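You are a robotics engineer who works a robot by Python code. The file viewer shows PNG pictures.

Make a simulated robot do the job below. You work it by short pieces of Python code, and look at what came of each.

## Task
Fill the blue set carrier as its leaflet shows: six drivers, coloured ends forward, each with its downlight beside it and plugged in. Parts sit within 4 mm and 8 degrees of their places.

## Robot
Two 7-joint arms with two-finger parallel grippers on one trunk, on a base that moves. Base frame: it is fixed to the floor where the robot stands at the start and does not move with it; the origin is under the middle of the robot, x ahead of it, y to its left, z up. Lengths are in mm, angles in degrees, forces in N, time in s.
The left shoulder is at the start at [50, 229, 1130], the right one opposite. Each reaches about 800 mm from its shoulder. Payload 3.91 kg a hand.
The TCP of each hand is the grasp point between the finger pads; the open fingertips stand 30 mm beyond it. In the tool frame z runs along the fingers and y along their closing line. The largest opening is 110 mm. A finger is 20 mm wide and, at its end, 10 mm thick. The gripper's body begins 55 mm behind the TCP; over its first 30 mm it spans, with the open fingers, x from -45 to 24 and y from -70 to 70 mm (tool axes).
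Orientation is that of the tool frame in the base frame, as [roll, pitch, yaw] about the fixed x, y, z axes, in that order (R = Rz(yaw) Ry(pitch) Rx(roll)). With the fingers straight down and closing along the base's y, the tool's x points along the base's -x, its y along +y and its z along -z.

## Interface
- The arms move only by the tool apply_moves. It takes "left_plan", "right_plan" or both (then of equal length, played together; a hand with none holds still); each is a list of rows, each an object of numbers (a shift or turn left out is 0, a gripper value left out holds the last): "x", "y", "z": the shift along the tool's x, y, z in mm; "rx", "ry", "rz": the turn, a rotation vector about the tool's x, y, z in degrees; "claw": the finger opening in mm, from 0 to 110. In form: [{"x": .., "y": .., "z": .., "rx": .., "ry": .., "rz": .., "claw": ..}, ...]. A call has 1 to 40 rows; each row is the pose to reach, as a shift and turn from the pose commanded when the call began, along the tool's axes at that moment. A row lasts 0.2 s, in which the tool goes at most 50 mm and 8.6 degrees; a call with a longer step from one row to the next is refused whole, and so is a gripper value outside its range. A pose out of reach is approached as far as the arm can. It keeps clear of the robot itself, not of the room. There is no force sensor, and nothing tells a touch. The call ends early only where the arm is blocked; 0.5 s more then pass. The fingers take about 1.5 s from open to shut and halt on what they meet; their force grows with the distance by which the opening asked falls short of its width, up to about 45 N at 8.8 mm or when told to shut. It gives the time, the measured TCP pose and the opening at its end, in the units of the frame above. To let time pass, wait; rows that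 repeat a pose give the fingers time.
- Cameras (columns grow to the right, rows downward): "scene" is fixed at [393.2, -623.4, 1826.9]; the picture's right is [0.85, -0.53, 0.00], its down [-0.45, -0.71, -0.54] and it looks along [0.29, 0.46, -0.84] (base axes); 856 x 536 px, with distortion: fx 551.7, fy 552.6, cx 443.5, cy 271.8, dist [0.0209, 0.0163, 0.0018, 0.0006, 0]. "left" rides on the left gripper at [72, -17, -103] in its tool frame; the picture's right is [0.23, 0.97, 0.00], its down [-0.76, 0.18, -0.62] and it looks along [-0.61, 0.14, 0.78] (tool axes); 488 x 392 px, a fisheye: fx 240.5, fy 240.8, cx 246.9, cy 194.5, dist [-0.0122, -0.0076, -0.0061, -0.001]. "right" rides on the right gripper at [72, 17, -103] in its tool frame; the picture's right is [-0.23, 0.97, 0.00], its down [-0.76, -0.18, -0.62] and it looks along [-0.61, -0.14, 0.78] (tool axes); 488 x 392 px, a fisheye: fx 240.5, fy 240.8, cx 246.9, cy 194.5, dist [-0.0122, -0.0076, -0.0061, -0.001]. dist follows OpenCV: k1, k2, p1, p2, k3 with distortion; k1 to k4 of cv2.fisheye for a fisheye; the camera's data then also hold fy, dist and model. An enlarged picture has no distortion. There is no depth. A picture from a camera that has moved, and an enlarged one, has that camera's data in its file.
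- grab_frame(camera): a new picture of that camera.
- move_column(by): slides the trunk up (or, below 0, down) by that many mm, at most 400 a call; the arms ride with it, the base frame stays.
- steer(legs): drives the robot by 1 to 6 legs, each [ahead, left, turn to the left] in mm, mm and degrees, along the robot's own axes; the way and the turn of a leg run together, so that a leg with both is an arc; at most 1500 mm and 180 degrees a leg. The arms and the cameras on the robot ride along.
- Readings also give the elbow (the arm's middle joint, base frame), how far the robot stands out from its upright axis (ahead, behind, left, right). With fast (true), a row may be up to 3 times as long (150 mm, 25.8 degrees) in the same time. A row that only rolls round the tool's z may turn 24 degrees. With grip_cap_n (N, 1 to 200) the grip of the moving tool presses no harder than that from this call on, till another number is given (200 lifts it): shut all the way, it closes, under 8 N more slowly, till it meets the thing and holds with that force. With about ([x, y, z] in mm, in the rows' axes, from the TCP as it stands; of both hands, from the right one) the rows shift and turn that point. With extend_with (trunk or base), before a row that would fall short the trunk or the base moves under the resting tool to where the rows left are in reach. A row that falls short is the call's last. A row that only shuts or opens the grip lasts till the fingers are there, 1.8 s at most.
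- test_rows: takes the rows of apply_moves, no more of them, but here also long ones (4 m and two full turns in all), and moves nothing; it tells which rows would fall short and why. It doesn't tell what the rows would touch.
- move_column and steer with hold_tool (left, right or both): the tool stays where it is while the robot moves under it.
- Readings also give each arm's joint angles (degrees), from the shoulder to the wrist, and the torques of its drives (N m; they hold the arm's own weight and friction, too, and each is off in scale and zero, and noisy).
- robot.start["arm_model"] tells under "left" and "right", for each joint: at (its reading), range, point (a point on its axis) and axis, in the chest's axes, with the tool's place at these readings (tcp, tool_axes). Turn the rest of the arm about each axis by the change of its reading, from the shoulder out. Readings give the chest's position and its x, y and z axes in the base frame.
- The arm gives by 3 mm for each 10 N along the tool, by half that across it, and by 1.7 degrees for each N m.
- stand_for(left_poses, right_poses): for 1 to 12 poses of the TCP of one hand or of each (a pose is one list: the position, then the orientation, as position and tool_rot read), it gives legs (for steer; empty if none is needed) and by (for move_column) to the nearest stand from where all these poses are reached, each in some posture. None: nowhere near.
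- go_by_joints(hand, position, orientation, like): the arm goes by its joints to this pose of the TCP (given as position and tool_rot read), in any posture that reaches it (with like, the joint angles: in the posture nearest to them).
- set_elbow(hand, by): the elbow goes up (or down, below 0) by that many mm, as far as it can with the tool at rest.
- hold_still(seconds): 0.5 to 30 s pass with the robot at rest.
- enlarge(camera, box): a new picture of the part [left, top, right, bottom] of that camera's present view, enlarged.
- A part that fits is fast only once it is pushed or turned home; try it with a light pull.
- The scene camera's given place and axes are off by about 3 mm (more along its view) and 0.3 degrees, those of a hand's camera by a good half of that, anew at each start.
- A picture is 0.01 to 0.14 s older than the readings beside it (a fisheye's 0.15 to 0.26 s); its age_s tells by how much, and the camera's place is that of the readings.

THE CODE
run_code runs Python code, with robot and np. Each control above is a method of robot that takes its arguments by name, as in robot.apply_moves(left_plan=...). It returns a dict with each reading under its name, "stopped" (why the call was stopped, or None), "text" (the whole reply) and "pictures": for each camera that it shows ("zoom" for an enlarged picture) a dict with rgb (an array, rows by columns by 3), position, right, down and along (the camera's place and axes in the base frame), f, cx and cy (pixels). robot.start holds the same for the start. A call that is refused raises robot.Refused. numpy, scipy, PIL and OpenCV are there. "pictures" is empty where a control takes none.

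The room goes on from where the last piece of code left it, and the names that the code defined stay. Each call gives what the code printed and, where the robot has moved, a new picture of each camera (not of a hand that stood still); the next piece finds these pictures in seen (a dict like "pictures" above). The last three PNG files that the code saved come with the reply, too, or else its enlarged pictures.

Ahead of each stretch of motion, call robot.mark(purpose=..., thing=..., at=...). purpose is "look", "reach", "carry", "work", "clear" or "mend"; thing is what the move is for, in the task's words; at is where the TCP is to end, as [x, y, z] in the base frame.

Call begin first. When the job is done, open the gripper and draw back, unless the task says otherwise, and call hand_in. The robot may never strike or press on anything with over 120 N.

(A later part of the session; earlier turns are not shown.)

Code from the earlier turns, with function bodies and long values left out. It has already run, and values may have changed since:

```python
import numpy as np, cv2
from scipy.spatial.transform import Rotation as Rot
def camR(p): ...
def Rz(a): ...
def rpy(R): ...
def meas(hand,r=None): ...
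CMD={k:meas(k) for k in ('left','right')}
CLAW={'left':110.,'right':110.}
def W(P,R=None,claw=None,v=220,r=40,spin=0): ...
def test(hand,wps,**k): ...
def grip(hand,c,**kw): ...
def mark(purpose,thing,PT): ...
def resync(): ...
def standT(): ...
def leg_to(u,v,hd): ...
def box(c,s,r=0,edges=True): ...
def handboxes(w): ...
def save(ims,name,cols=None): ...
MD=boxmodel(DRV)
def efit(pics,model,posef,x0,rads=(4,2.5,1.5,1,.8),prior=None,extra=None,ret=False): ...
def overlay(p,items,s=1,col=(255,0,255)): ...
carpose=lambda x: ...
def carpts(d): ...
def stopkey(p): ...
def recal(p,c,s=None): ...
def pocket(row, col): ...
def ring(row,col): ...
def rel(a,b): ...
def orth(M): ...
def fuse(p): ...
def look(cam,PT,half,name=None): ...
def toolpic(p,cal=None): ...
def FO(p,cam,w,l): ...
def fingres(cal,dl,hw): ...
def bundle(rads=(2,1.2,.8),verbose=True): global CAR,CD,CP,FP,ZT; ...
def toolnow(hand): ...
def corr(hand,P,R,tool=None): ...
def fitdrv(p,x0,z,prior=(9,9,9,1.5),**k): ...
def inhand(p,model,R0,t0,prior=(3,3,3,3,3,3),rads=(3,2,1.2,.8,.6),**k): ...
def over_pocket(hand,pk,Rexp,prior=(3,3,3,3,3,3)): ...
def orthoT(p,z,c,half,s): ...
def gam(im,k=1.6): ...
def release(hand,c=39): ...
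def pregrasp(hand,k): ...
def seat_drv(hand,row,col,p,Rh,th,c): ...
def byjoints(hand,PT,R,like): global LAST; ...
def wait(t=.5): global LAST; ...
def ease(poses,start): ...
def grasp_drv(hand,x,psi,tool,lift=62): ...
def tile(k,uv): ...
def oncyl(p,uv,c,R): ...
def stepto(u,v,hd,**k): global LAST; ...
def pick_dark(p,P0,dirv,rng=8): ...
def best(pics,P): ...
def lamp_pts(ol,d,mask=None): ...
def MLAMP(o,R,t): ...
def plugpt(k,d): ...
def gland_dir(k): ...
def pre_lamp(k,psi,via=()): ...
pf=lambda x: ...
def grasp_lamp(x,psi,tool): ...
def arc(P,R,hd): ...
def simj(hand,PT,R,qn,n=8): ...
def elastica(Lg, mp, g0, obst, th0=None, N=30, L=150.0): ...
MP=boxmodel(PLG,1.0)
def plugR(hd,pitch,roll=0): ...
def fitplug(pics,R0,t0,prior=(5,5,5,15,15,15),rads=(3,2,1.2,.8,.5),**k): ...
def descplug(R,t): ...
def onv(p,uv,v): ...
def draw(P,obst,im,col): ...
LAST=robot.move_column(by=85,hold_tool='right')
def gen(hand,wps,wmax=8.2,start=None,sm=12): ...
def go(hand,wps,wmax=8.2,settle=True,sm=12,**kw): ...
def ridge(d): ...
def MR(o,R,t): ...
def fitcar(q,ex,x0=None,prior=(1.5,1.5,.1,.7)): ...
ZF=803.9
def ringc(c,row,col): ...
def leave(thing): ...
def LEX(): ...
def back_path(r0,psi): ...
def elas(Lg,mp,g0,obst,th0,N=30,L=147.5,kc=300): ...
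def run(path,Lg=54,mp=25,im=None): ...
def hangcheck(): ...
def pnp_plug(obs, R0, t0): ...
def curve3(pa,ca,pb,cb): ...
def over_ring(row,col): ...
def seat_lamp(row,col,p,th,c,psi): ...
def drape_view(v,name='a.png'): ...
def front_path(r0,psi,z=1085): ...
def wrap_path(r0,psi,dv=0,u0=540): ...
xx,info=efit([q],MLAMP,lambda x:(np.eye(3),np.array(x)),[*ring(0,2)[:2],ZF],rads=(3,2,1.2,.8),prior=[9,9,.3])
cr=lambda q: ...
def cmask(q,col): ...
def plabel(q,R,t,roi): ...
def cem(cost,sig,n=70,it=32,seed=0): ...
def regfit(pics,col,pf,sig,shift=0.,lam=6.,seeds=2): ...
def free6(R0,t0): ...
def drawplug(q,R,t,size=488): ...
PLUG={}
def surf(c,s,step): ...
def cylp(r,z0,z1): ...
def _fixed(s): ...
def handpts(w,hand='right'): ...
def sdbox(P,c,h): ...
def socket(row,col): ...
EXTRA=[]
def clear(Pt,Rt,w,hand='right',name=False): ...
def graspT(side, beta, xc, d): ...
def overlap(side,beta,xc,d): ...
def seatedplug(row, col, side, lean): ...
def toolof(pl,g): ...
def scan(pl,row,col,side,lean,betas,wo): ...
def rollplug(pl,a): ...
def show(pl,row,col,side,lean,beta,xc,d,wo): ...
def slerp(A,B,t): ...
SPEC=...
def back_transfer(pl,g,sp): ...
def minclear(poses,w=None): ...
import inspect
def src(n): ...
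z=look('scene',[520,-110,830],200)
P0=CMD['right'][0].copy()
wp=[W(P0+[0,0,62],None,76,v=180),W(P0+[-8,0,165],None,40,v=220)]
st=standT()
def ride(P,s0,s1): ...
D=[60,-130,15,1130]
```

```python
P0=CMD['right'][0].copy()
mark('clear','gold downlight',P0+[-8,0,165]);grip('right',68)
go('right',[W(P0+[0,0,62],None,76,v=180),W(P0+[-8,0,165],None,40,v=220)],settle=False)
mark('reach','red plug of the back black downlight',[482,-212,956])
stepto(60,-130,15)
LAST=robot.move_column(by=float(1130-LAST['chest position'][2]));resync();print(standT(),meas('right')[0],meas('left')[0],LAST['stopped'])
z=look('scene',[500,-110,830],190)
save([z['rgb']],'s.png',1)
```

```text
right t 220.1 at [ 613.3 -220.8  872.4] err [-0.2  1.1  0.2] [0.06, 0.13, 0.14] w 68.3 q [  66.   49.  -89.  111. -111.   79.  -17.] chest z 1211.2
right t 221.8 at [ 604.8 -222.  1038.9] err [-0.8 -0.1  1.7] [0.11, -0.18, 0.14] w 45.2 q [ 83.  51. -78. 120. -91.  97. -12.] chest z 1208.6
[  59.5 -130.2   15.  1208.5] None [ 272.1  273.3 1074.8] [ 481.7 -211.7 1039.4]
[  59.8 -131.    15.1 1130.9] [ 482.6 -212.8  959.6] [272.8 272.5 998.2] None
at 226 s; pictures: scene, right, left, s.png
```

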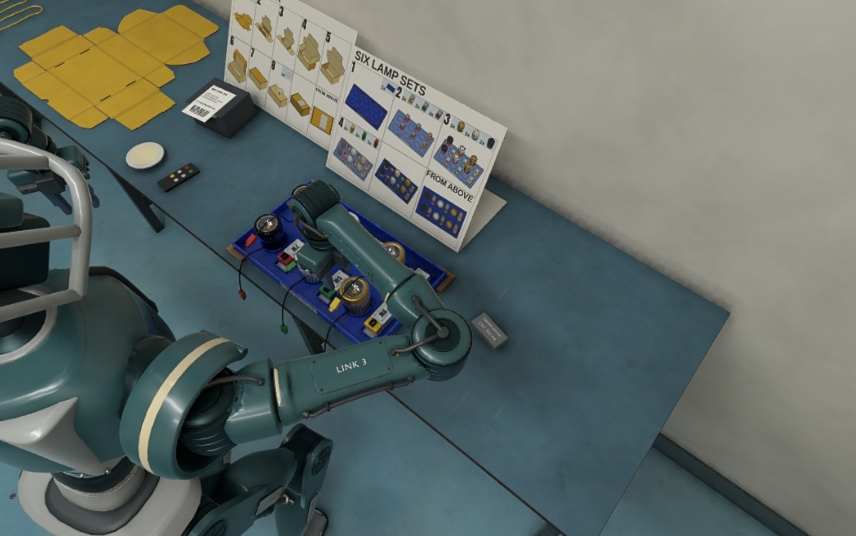

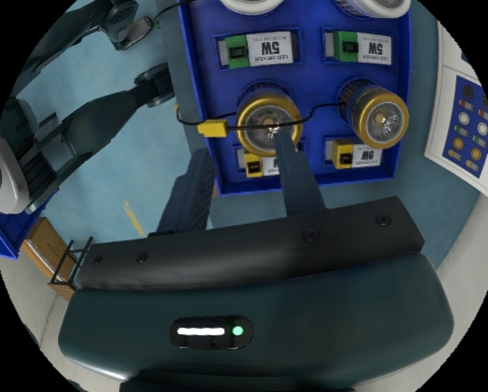

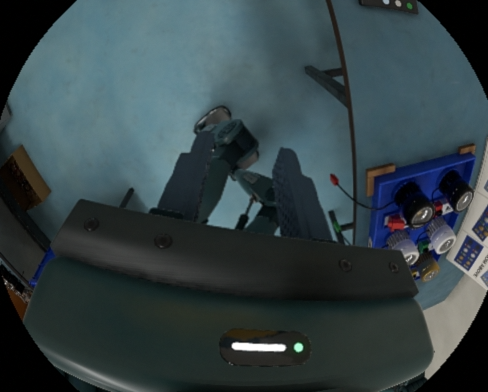

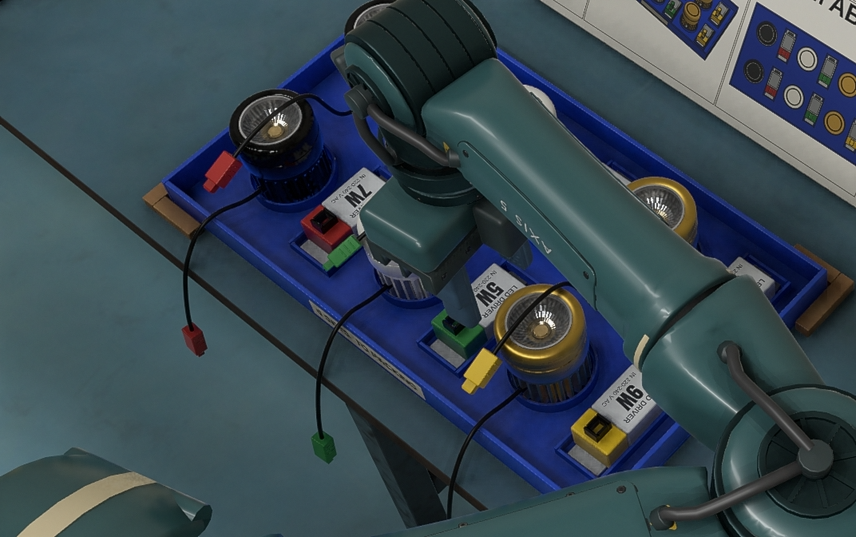

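```python
PS={c:look('scene',PLUG[c][1],32) for c in PLUG}
PY=look('right',PLUG['yellow'][1],35)
PL=look('left',PLUG['red'][1],45)
ims=[drawplug(PS[c],*PLUG[c]) for c in PLUG]+[drawplug(PY,*PLUG['yellow'],size=392),drawplug(PL,*PLUG['red'],size=392)]
save(ims,'s.png',3)
```

```text
at 226 s; pictures: s.png
```

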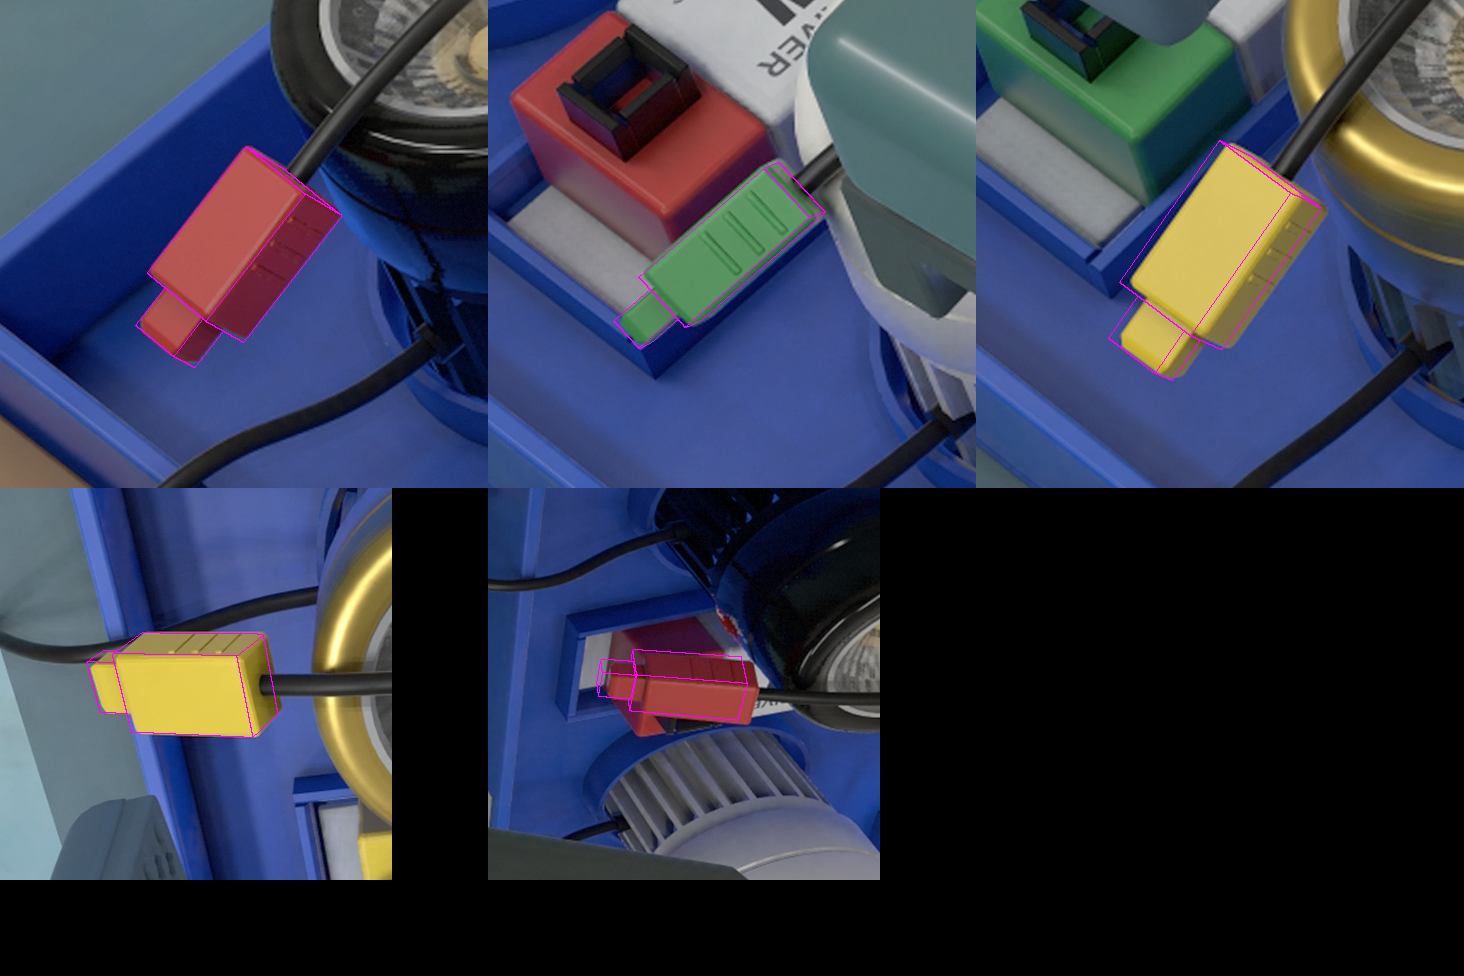

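```python
R,t,x,f,ts=regfit([PY,PS['yellow']],'yellow',free6(*PLUG['yellow']),[1.5,1.5,1.5,3,3,3],shift=1.,lam=2,seeds=1)
print(descplug(R,t),x.round(1),[a.round(1) for a in ts])
save([drawplug(PY,R,ts[0],392),drawplug(PS['yellow'],R,ts[1])],'s.png',2)
YEL=(R,t)
sp=SPEC['red'];g=graspT(sp['side'],*sp['g']);pl=rollplug(PLUG['red'],sp['roll'])
Pg,Rg=toolof(pl,g);print(Pg,Rg,clear(Pg,Rg,22,name=True))
Ppre=Pg-Rg[:,2]*28
wp=[W([478,-120,965],None,30,v=220),W(Ppre+[0,-15,25],Rg,22,spin=-1),W(Ppre,Rg,22,v=120)]
ps=gen('right',wp);print(minclear(ps));test('right',wp)
tr=back_transfer(pl,g,sp)
test('right',wp+[W(Pg,Rg,22,v=60)]+tr)
print(meas('right')[1])
```

```text
c [ 456.3 -216.2  868.4] nose [-0.94, -0.02, -0.35] tilt-from-down 69.4 wide [0.02, -1.0, -0.02] [ 0.5 -0.3 -0.6 -3.2 -2.   0.1  0.3 -0. ] [array([ 456.3, -216.2,  868.4]), array([ 456.5, -216.4,  868.4])]
[471.2  35.1 889.6] [[ 0.8 -0.  -0.6]
 [-0.  -1.  -0. ]
 [-0.6  0.  -0.8]] (np.float64(3.3), 'lamp00')
((np.float64(8.8), 'lamp00'), 17, 18)
18 rows: every row is in reach
38 rows: every row is in reach
[[-0.1  1.   0. ]
 [ 1.   0.1  0. ]
 [ 0.   0.  -1. ]]
at 226 s; pictures: scene, s.png
```

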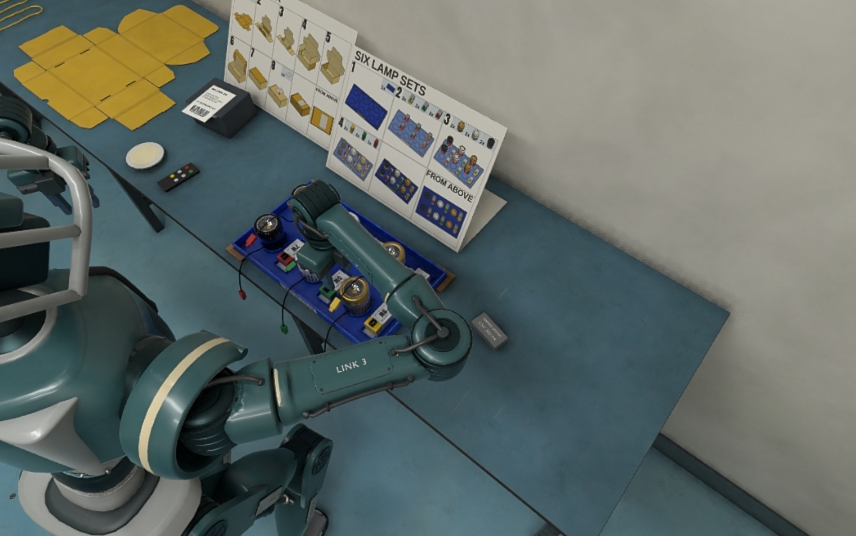

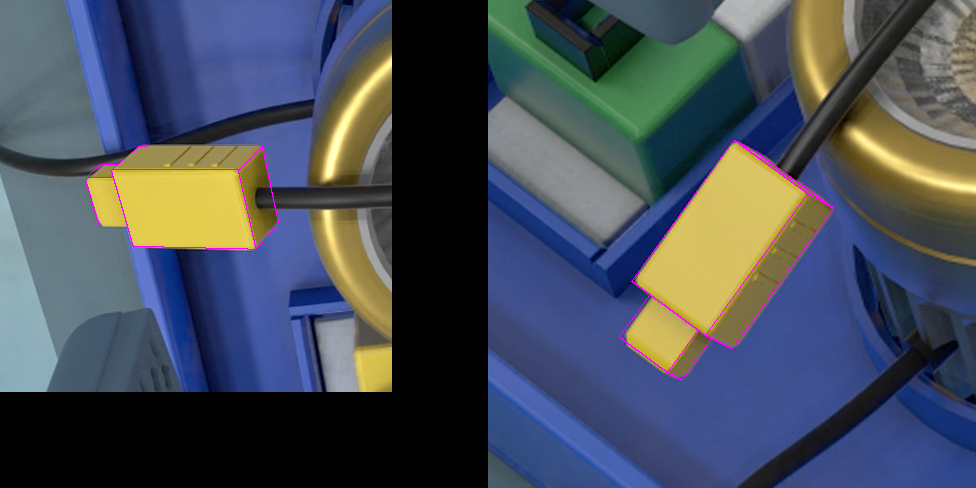

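```python
PLUG['yellow']=YEL
mark('reach','red plug of the back black downlight',Pg)
go('right',wp)
PR=look('right',PLUG['red'][1],35);PS['red']=look('scene',PLUG['red'][1],32);PL=look('left',PLUG['red'][1],45)
save([drawplug(PR,*PLUG['red'],size=392),drawplug(PS['red'],*PLUG['red']),drawplug(PL,*PLUG['red'],size=392)],'s.png',3)
```

```text
right t 229.8 at [486.7  35.7 912.8] err [-0.3  0.3  0.1] [0.02, 0.05, 0.12] w 21.7 q [ 84.  -2. -91.  49. -63. 100.  70.] chest z 1130.6
at 230 s; pictures: scene, right, s.png
```

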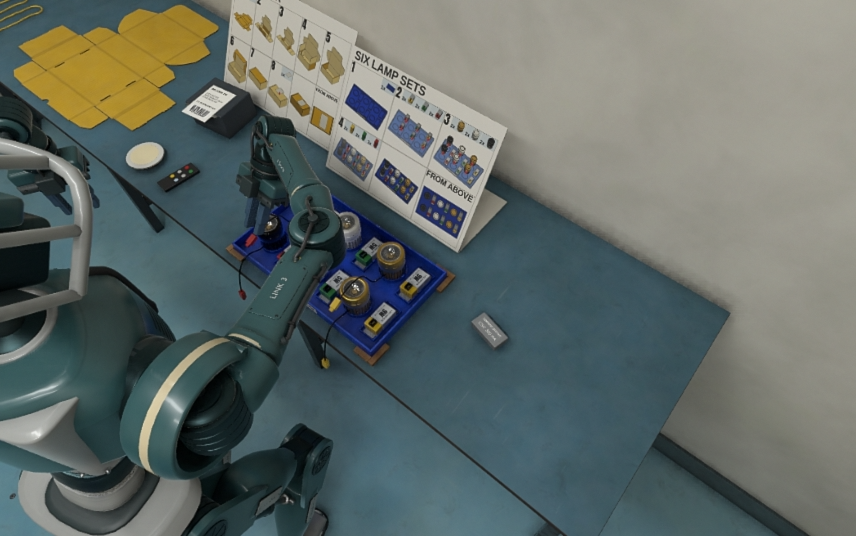

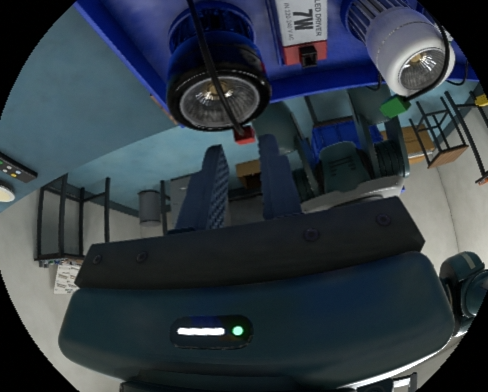

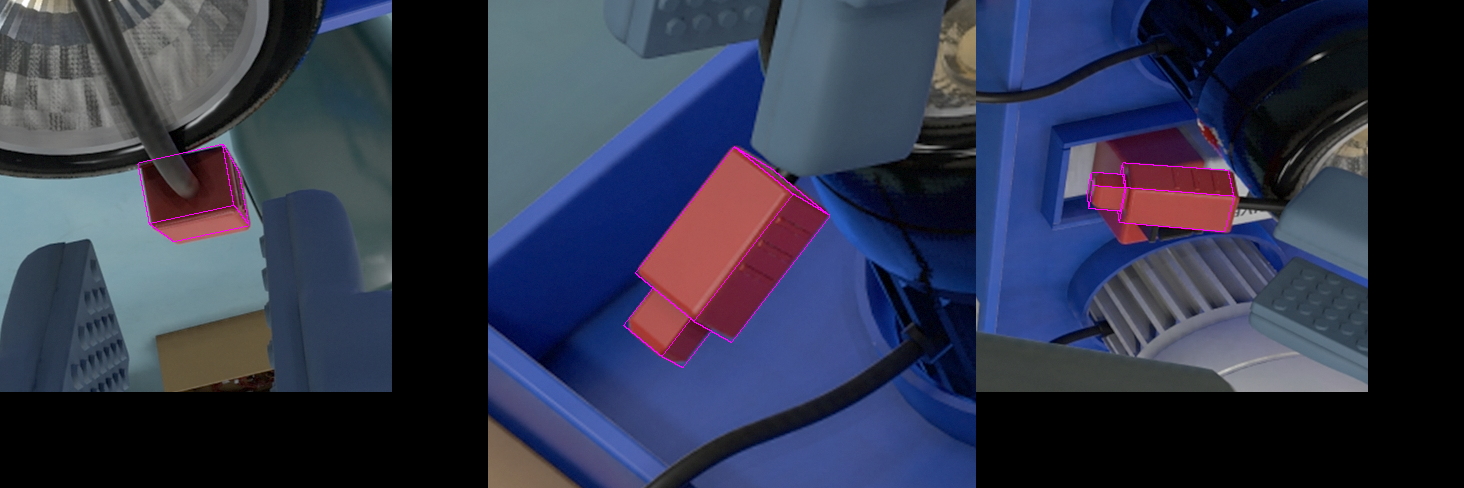

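```python
PFY=look('scene',[388,-222,730],45)
P,R=corr('right',Pg,Rg,PR['tool']);print(P-Pg)
go('right',[W(P,R,22,v=70)])
PR=look('right',PLUG['red'][1],35);PS['red']=look('scene',PLUG['red'][1],32);PL=look('left',PLUG['red'][1],45)
save([drawplug(PR,*PLUG['red'],size=392),drawplug(PS['red'],*PLUG['red']),drawplug(PL,*PLUG['red'],size=392)],'s.png',3)
```

```text
[ 0.6 -0.8 -0.8]
right t 231.2 at [471.7  33.4 889.1] err [-0.1 -1.   0.2] [0.11, 0.11, 0.22] w 21.7 q [ 81.  -1. -92.  53. -64.  96.  72.] chest z 1130.6
at 231 s; pictures: scene, right, s.png
```

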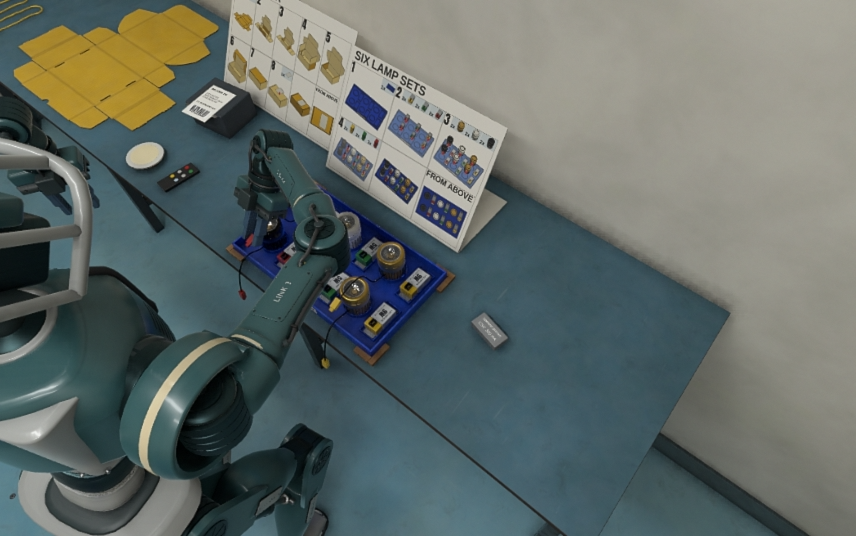

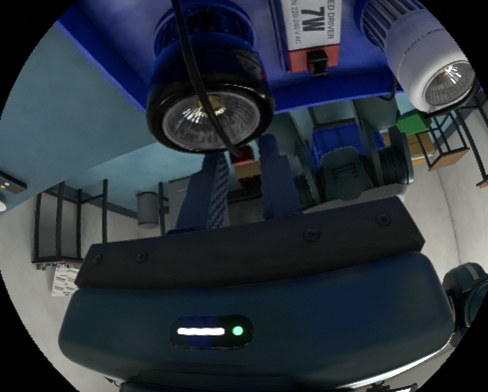

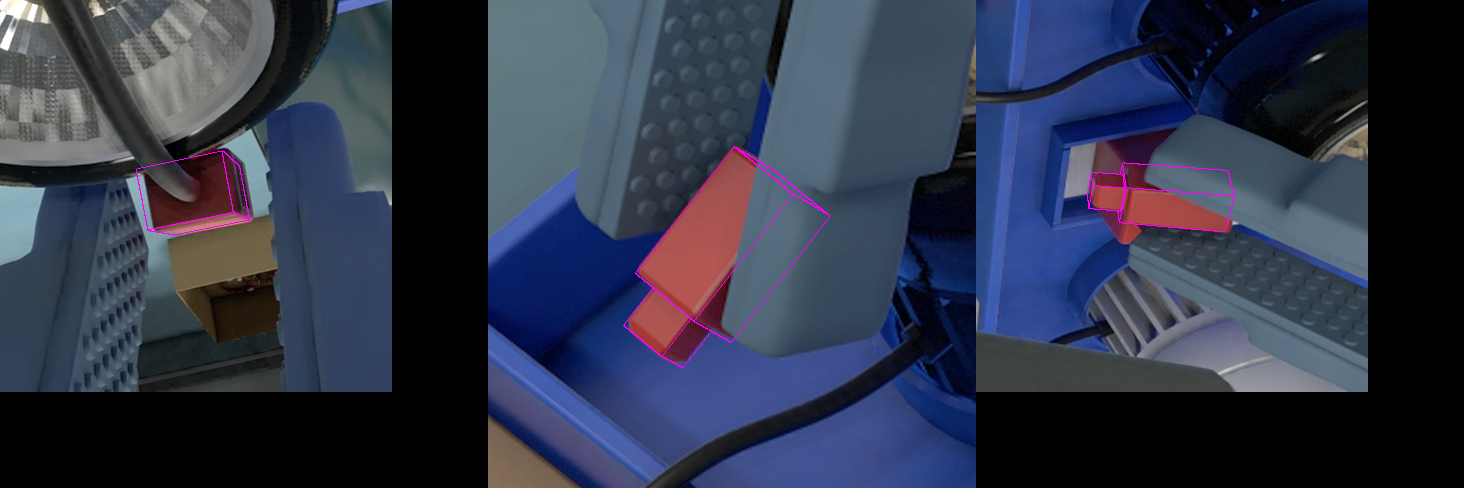

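```python
grip('right',0,grip_cap_n=200)
PR=look('right',PLUG['red'][1],35);PS['red']=look('scene',PLUG['red'][1],32);PL=look('left',PLUG['red'][1],45)
R,t,x,f,ts=regfit([PR,PS['red']],'red',free6(*PLUG['red']),[1.,1.5,1.,3,3,3],shift=.7,lam=2,seeds=1)
print(descplug(R,t),x.round(1),[a.round(1) for a in ts])
save([drawplug(PR,R,ts[0],size=392),drawplug(PS['red'],R,ts[1]),drawplug(PL,R,t,size=392)],'s.png',3)
Pt,Rt=PR['tool'];print('tool in plug',R.T@(Pt-t),R.T@Rt,g)
```

```text
right t 232.0 at [471.6  33.4 889.1] err [-0.2 -1.   0.2] [0.11, 0.11, 0.22] w 11.4 q [ 81.  -1. -92.  53. -64.  96.  72.] chest z 1130.6
c [456.   34.9 867.8] nose [-0.94, -0.06, -0.35] tilt-from-down 69.7 wide [0.05, -1.0, 0.03] [-0.8 -0.   0.7 -1.7 -1.2  4.5 -0.4 -0.3] [array([456. ,  34.9, 867.8]), array([455.9,  35.4, 867.9])]
tool in plug [-21.7   2.3  15.1] [[-0.6  0.1  0.8]
 [ 0.1  1.  -0. ]
 [-0.8  0.  -0.6]] (array([[-0.6, -0. ,  0.8],
       [-0. ,  1. ,  0. ],
       [-0.8,  0. , -0.6]]), array([-21.7,   0. ,  15.7]))
at 232 s; pictures: scene, right, s.png
```

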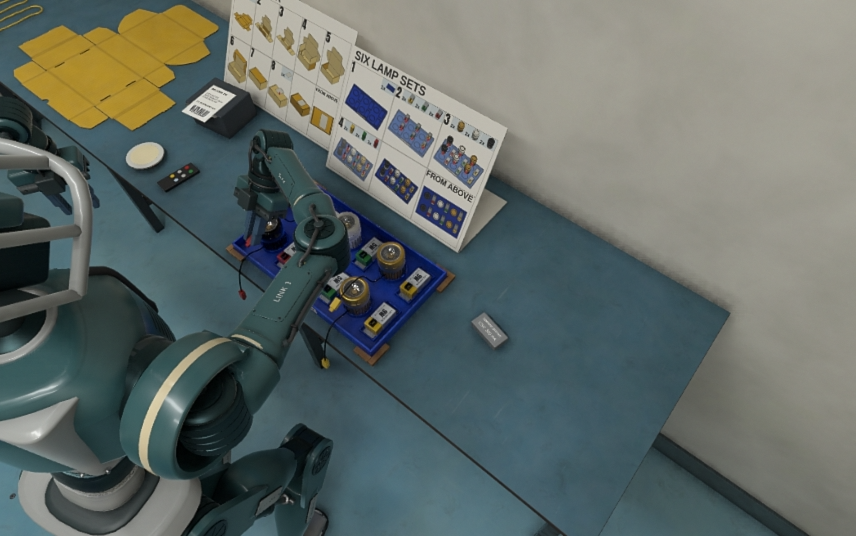

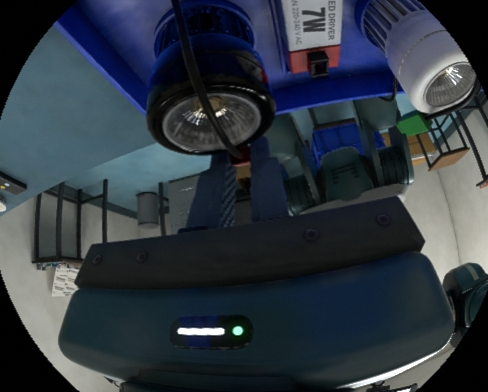

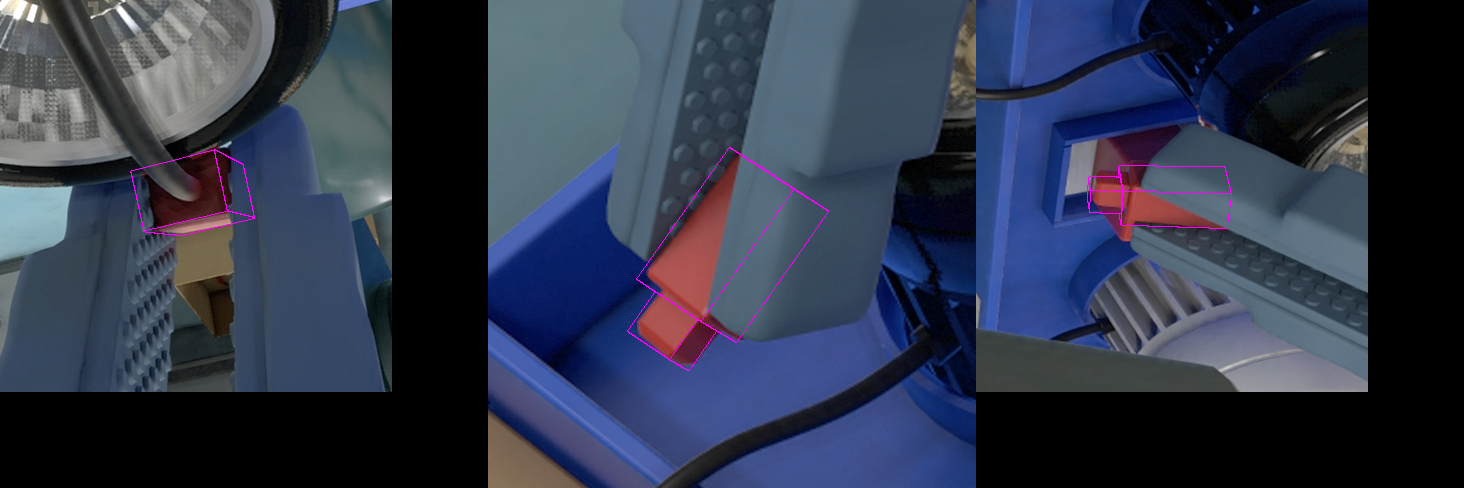

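```python
def plugof(tool,g):
    R=tool[1]@g[0].T;return R,tool[0]-R@g[1]
def held(tool,g):
    # 3 dof: shift along plug x, along side, pitch about closing line
    R0,t0=plugof(tool,g);y=tool[1][:,1];n=R0[:,0];s=np.cross(y,n)
    return lambda x:(Rot.from_rotvec(y*np.radians(x[2])).as_matrix()@R0,t0+n*x[0]+s*x[1])
def gof(pl,tool): return pl[0].T@tool[1],pl[0].T@(tool[0]-pl[1])
tool=PR['tool']
# plug before closing, centred
R0,t0=PLUG['red'];y=tool[1][:,1];t1=t0-y*((t0-tool[0])@y)
g1=(g[0],gof((tool[1]@g[0].T,t1),tool)[1]);print(g1[1],g[1])
pl1=plugof(tool,g1)
save([drawplug(PR,*pl1,size=392),drawplug(PS['red'],*pl1),drawplug(PL,*pl1,size=392)],'s.png',3)
```

```text
[-21.7  -0.   15.5] [-21.7   0.   15.7]
at 232 s; pictures: s.png
```

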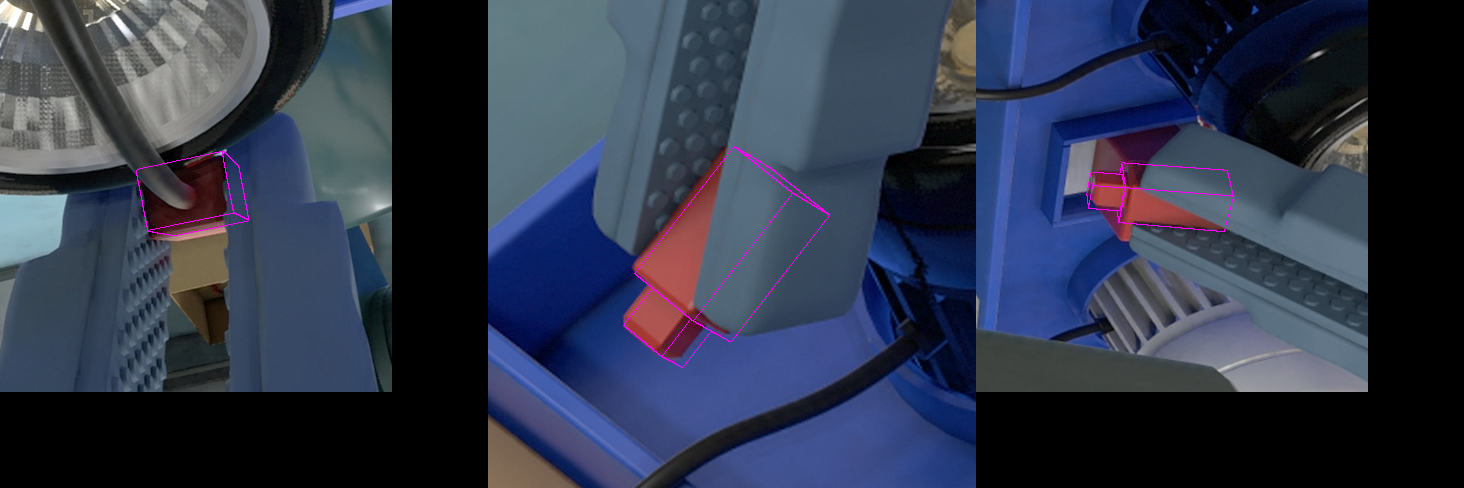

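```python
G=g1;tr=back_transfer(pl1,G,sp)
Ph,Rh=toolof(seatedplug(*sp['rc'],sp['side'],sp['lean']),G)
ps=gen('right',tr);print(minclear(ps,11.4),clear(Ph,Rh,11.4,name=True),clear(Ph,Rh,19,name=True));test('right',tr)
mark('carry','red plug into the back red driver',Ph)
go('right',tr)
S=socket(*sp['rc'])
PR=look('right',S+[0,0,12],35);Q=look('scene',S+[0,0,12],32);PL=look('left',S+[0,0,12],45)
pl=plugof(PR['tool'],G);print(descplug(*pl),S)
save([drawplug(PR,*pl,size=392),drawplug(Q,*pl),drawplug(PL,*pl,size=392)],'s.png',3)
```

```text
((np.float64(4.2), 'lamp00'), 0, 20) (np.float64(2.6), 'sock10') (np.float64(3.5), 'sock10')
20 rows: every row is in reach
right t 236.5 at [592.7 -41.  885. ] err [-0.   0.1  0.1] [0.1, 0.17, 0.11] w 11.4 q [ 74.  33. -82.  86. -88.  57. -27.] chest z 1130.6
c [592.4 -24.7 864.1] nose [-0.0, 0.0, -1.0] tilt-from-down 0.1 wide [1.0, 0.0, -0.0] [592.8 -25.6 833.2]
at 237 s; pictures: scene, right, s.png
```

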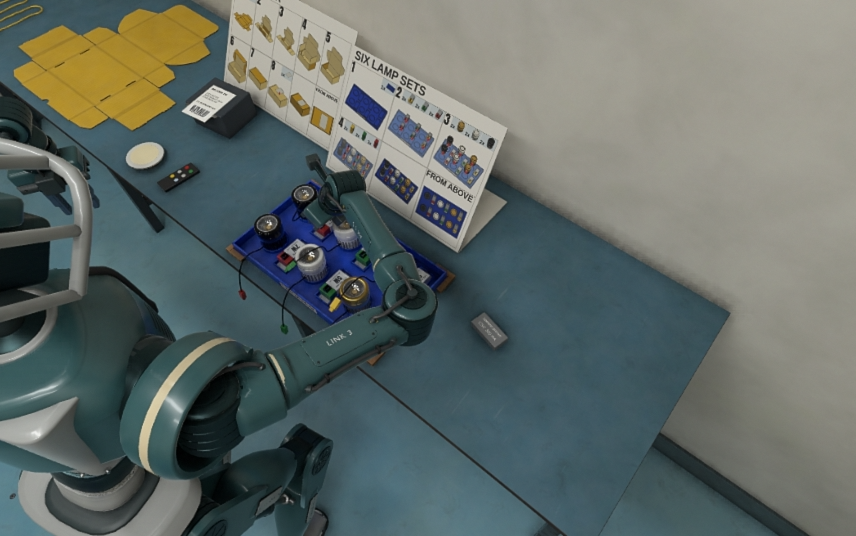

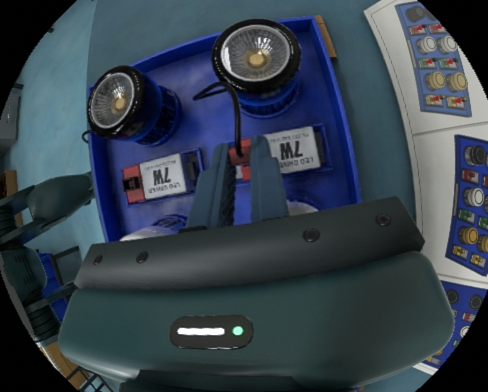

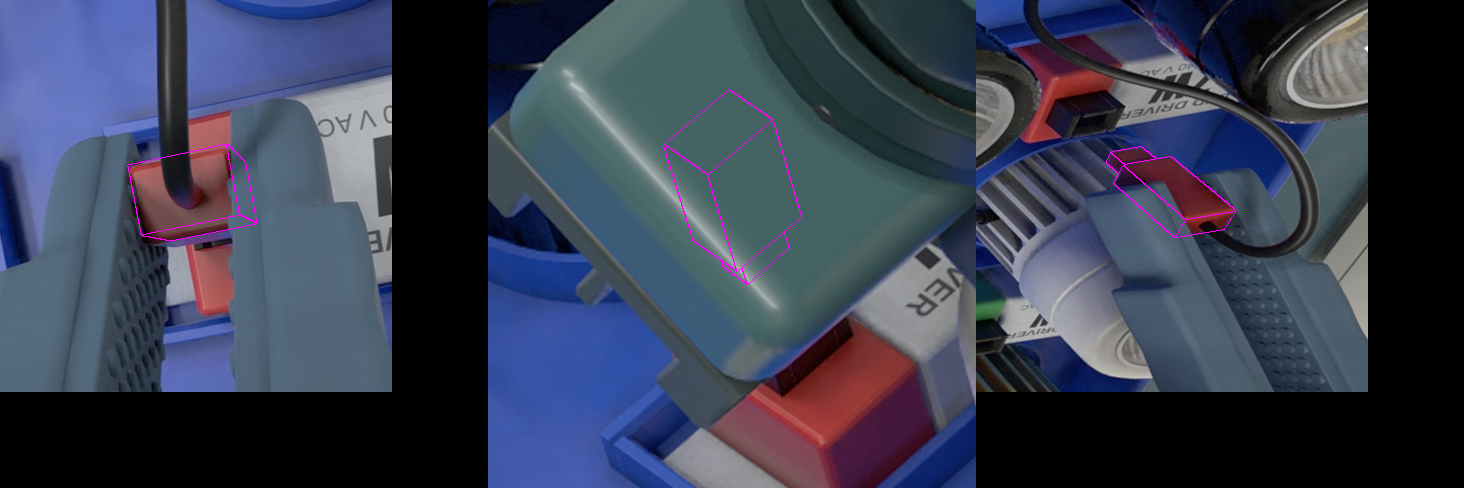

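```python
def plugboxes(pl): return ([dict(c=np.zeros(3),h=np.array([11,6.5,4.6]))],pl[0],pl[1])
pk=pocket(1,0)
PR2=look('right',[pk[0],pk[1],ZF+22],48)
x,info=fitdrv(PR2,[pk[0],pk[1],180],ZF,prior=(9,9,9,.3),extra=[plugboxes(pl)]);print(x,info,pk)
im1=overlay(PR2,[(MD,Rz(x[2]),np.array([x[0],x[1],x[3]]))],2)
PL2=look('left',S+[0,0,6],30)
im2=overlay(PL2,[(MD,Rz(180),np.array([pk[0],pk[1],ZF]))],2)
save([im1,gam(im2,1.4)],'s.png',2)
```

```text
Traceback (most recent call last):
  File "code121", line 4, in <module>
    x,info=fitdrv(PR2,[pk[0],pk[1],180],ZF,prior=(9,9,9,.3),extra=[plugboxes(pl)]);print(x,info,pk)
           ~~~~~~^^^^^^^^^^^^^^^^^^^^^^^^^^^^^^^^^^^^^^^^^^^^^^^^^^^^^^^^^^^^^^^^^
  File "code27", line 8, in fitdrv
    x,info=efit([p],MD,lambda x:(Rz(x[2]),np.array([x[0],x[1],x[3]])),[*x0,z],prior=list(prior),**k);return x,info
           ~~~~^^^^^^^^^^^^^^^^^^^^^^^^^^^^^^^^^^^^^^^^^^^^^^^^^^^^^^^^^^^^^^^^^^^^^^^^^^^^^^^^^^^^^
  File "code20", line 28, in efit
    for bx,Rb,tb in extra: k&=~occl(p['position'],P,bx,Rb,tb,-1)
                               ~~~~^^^^^^^^^^^^^^^^^^^^^^^^^^^^^
  File "code17", line 91, in occl
    hh=b['h']-shr-b['r']*.45
                  ~^^^^^
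KeyError: 'r'
at 237 s; pictures: 572_zoom.png
```

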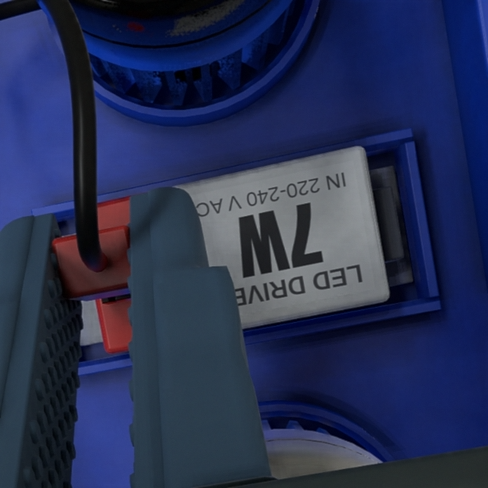

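```python
def plugboxes(pl): return ([dict(c=np.zeros(3),h=np.array([11,6.5,4.6]),r=0)],pl[0],pl[1])
x,info=fitdrv(PR2,[pk[0],pk[1],180],ZF,prior=(9,9,9,.3),extra=[plugboxes(pl)]);print(x,info,pk)
im1=overlay(PR2,[(MD,Rz(x[2]),np.array([x[0],x[1],x[3]]))],2)
PL2=look('left',S+[0,0,6],30)
im2=overlay(PL2,[(MD,Rz(180),np.array([pk[0],pk[1],ZF]))],2)
save([im1,gam(im2,1.4)],'s.png',2)
```

```text
[614.7 -24.4 180.3 804.5] n 74 med 0.03 [613.8 -25.6 811.9]
at 237 s; pictures: s.png
```

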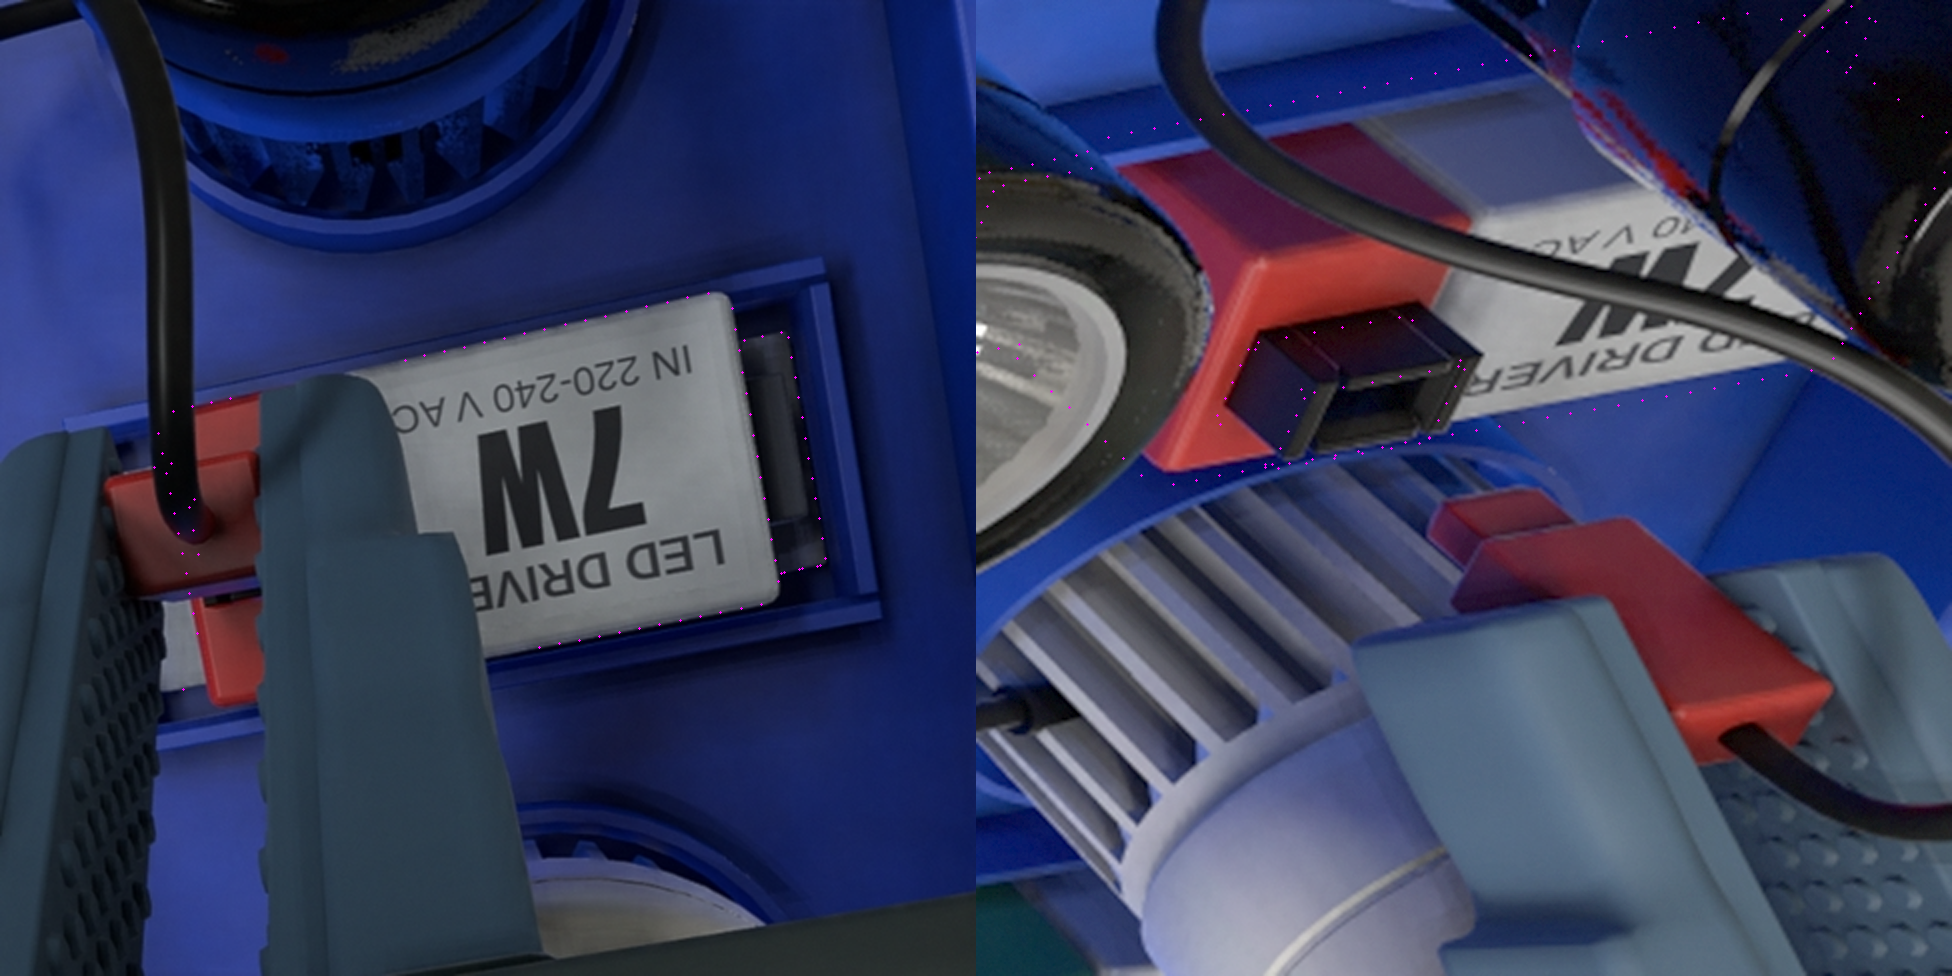

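```python
def regist(q,drv,tool,w,pl):
    cR=camR(q);Rd,td=drv
    xx,info=efit([q],MD,lambda x:(Rd,td+cR[:,:2]@x),[0,0],prior=[4,4],extra=[plugboxes(pl),(handboxes(w),tool[1],tool[0])])
    q=dict(q);q['position']=q['position']-cR[:,:2]@xx;print('regist',q['cam'],xx,info);return q
def pl6(tool,g):
    R0,t0=plugof(tool,g);y=tool[1][:,1];n=R0[:,0];s=np.cross(y,n)
    return lambda x:(Rot.from_rotvec(np.radians(y*x[2]+s*x[4]+n*x[5])).as_matrix()@R0,t0+n*x[0]+s*x[1]+y*x[3])
def fitheld(pics,tool,g,w,prior=(2,2,4,.5,1,1),rads=(1.5,1,.7,.5)):
    pf=pl6(tool,g);x,info=efit(pics,MP,pf,np.zeros(6),rads=rads,prior=list(prior),extra=[(hb(w),tool[1],tool[0])]);print('held',x,info);return pf(x)
def hb(w): return [box([0,s*(w/2+5.6),-5],[20,10.5,70]) for s in (1,-1)]+handboxes(w)[2:]
def show(q,pl,drv=None,s=2,k=1.3):
    q2=dict(q);q2['rgb']=gam(q['rgb'],k);q2.pop('tool',None)
    return overlay(q2,[(MP,*pl)]+([(MD,*drv)] if drv else []),s,(0,255,0))
drv=(Rz(x[2]),np.array([x[0],x[1],x[3]]));tool=PR2['tool']
PRz=look('right',pl[1]-[0,0,-8],22)
QL=regist(PL2,drv,tool,11.4,pl)
pl2=fitheld([PRz,QL],tool,G,11.4)
def sock(drv): return drv[1]+drv[0]@[21,0,29.3]
def nose(pl): return pl[1]+pl[0][:,0]*18
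print(descplug(*pl2),'nose',nose(pl2),'socket',sock(drv))
save([show(PRz,pl2),show(QL,pl2,drv)],'s.png',2)
```

```text
regist left [-0.5 -0.9] n 133 med 0.21
held [-0.1 -0.9 -3.5  0.9 -0.   0.3] n 61 med 0.10
c [593.3 -25.6 864.2] nose [-0.0, -0.06, -1.0] tilt-from-down 3.4 wide [1.0, -0.0, -0.0] nose [593.3 -26.7 846.2] socket [593.7 -24.5 833.8]
at 237 s; pictures: s.png
```

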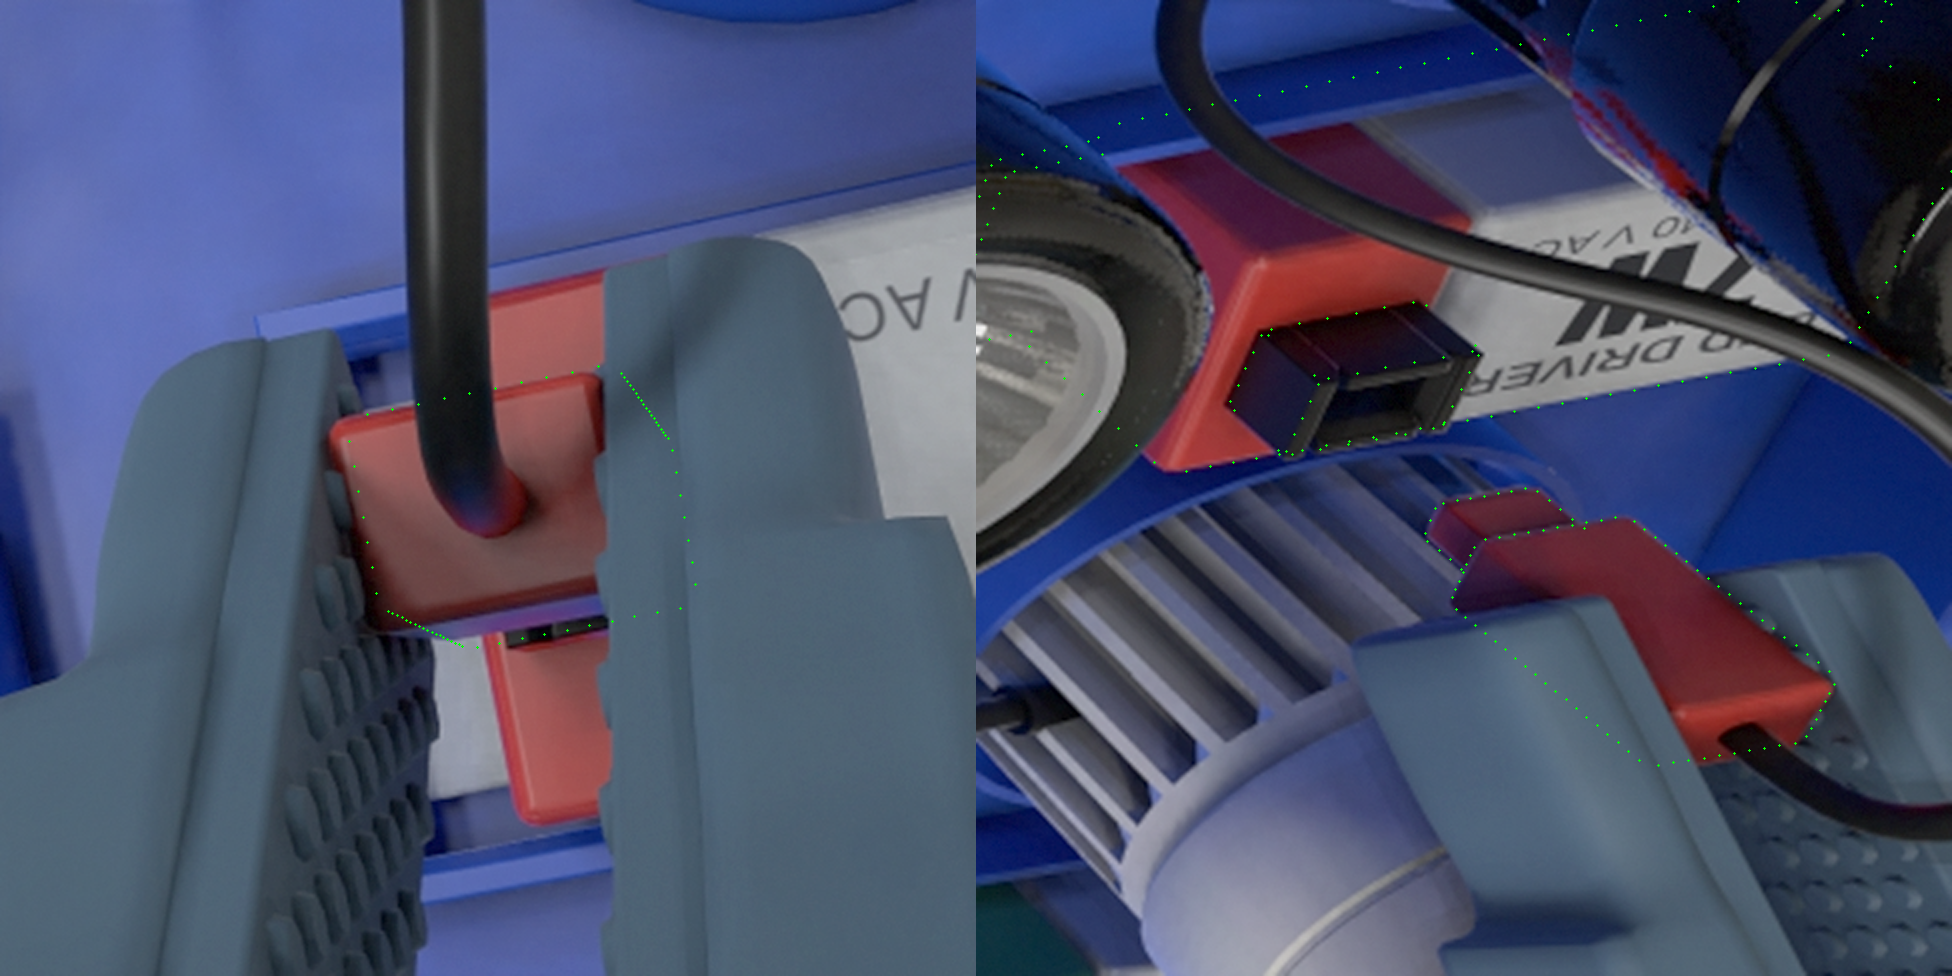

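```python
pl2=(pl2[0],pl2[1]+[-.3,0,0])
G=gof(pl2,tool);print(G[1],np.degrees(np.arccos(G[0][0,2])))
def home_tool(drv,sp,G,h=0):
    Rh,th=seatedplug(*sp['rc'],sp['side'],sp['lean']);yaw=np.degrees(np.arctan2(-drv[0][1,0],-drv[0][0,0]))
    return toolof((Rz(yaw)@Rh,sock(drv)+[0,0,11+h]),G)
Ph,Rh=home_tool(drv,sp,G);print(Ph,clear(Ph,Rh,11.4,name=True),clear(Ph,Rh,19,name=True))
P,R=corr('right',*home_tool(drv,sp,G,8.5),tool);print(P-CMD['right'][0])
go('right',[W(P,R,v=40)])
def checkplug(drv0,G,w,second='left',half=30):
    global PR2,PRz,QL,PL2,tool
    PR2=look('right',drv0[1]+[0,0,22],48);tool=PR2['tool'];pl=plugof(tool,G)
    yaw=np.degrees(np.arctan2(drv0[0][1,0],drv0[0][0,0]))
    x,info=fitdrv(PR2,[*drv0[1][:2],yaw],drv0[1][2],prior=(9,9,9,.5),extra=[plugboxes(pl)],rads=(2.5,1.5,1,.8));print('drv',x,info)
    drv=(Rz(x[2]),np.array([x[0],x[1],x[3]]))
    PRz=look('right',pl[1]+[0,0,4],22);PL2=look(second,sock(drv)+[0,0,6],half if second=='left' else 22)
    QL=regist(PL2,drv,tool,w,pl);pl2=fitheld([PRz,QL],tool,G,w)
    print(descplug(*pl2),'nose',nose(pl2),'socket',sock(drv),'nose-socket',nose(pl2)-sock(drv))
    save([show(PRz,pl2),show(QL,pl2,drv)],'s.png',2);return drv,pl2
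drv,pl2=checkplug(drv,G,11.4)
```

```text
[-20.7  -0.5  15.9] 37.480687267155496
[593.3 -40.4 865.5] (np.float64(2.4), 'sock10') (np.float64(3.0), 'sock10')
[  0.8  -0.2 -11.8]
right t 237.6 at [594.5 -40.9 872.5] err [ 0.9  0.5 -0.6] [0.16, 0.26, -0.02] w 11.4 q [ 71.  34. -81.  85. -87.  53. -31.] chest z 1130.6
drv [ 615.   -24.9 -179.8  804.1] n 86 med 0.03
regist left [-0.5 -1. ] n 144 med 0.23
held [-0.5  0.   0.8 -0.2  0.   0.2] n 60 med 0.10
c [593.9 -25.2 853.3] nose [-0.0, 0.01, -1.0] tilt-from-down 0.9 wide [1.0, -0.0, -0.0] nose [593.8 -24.9 835.3] socket [594.  -25.  833.4] nose-socket [-0.2  0.1  1.8]
at 238 s; pictures: scene, right, s.png
```

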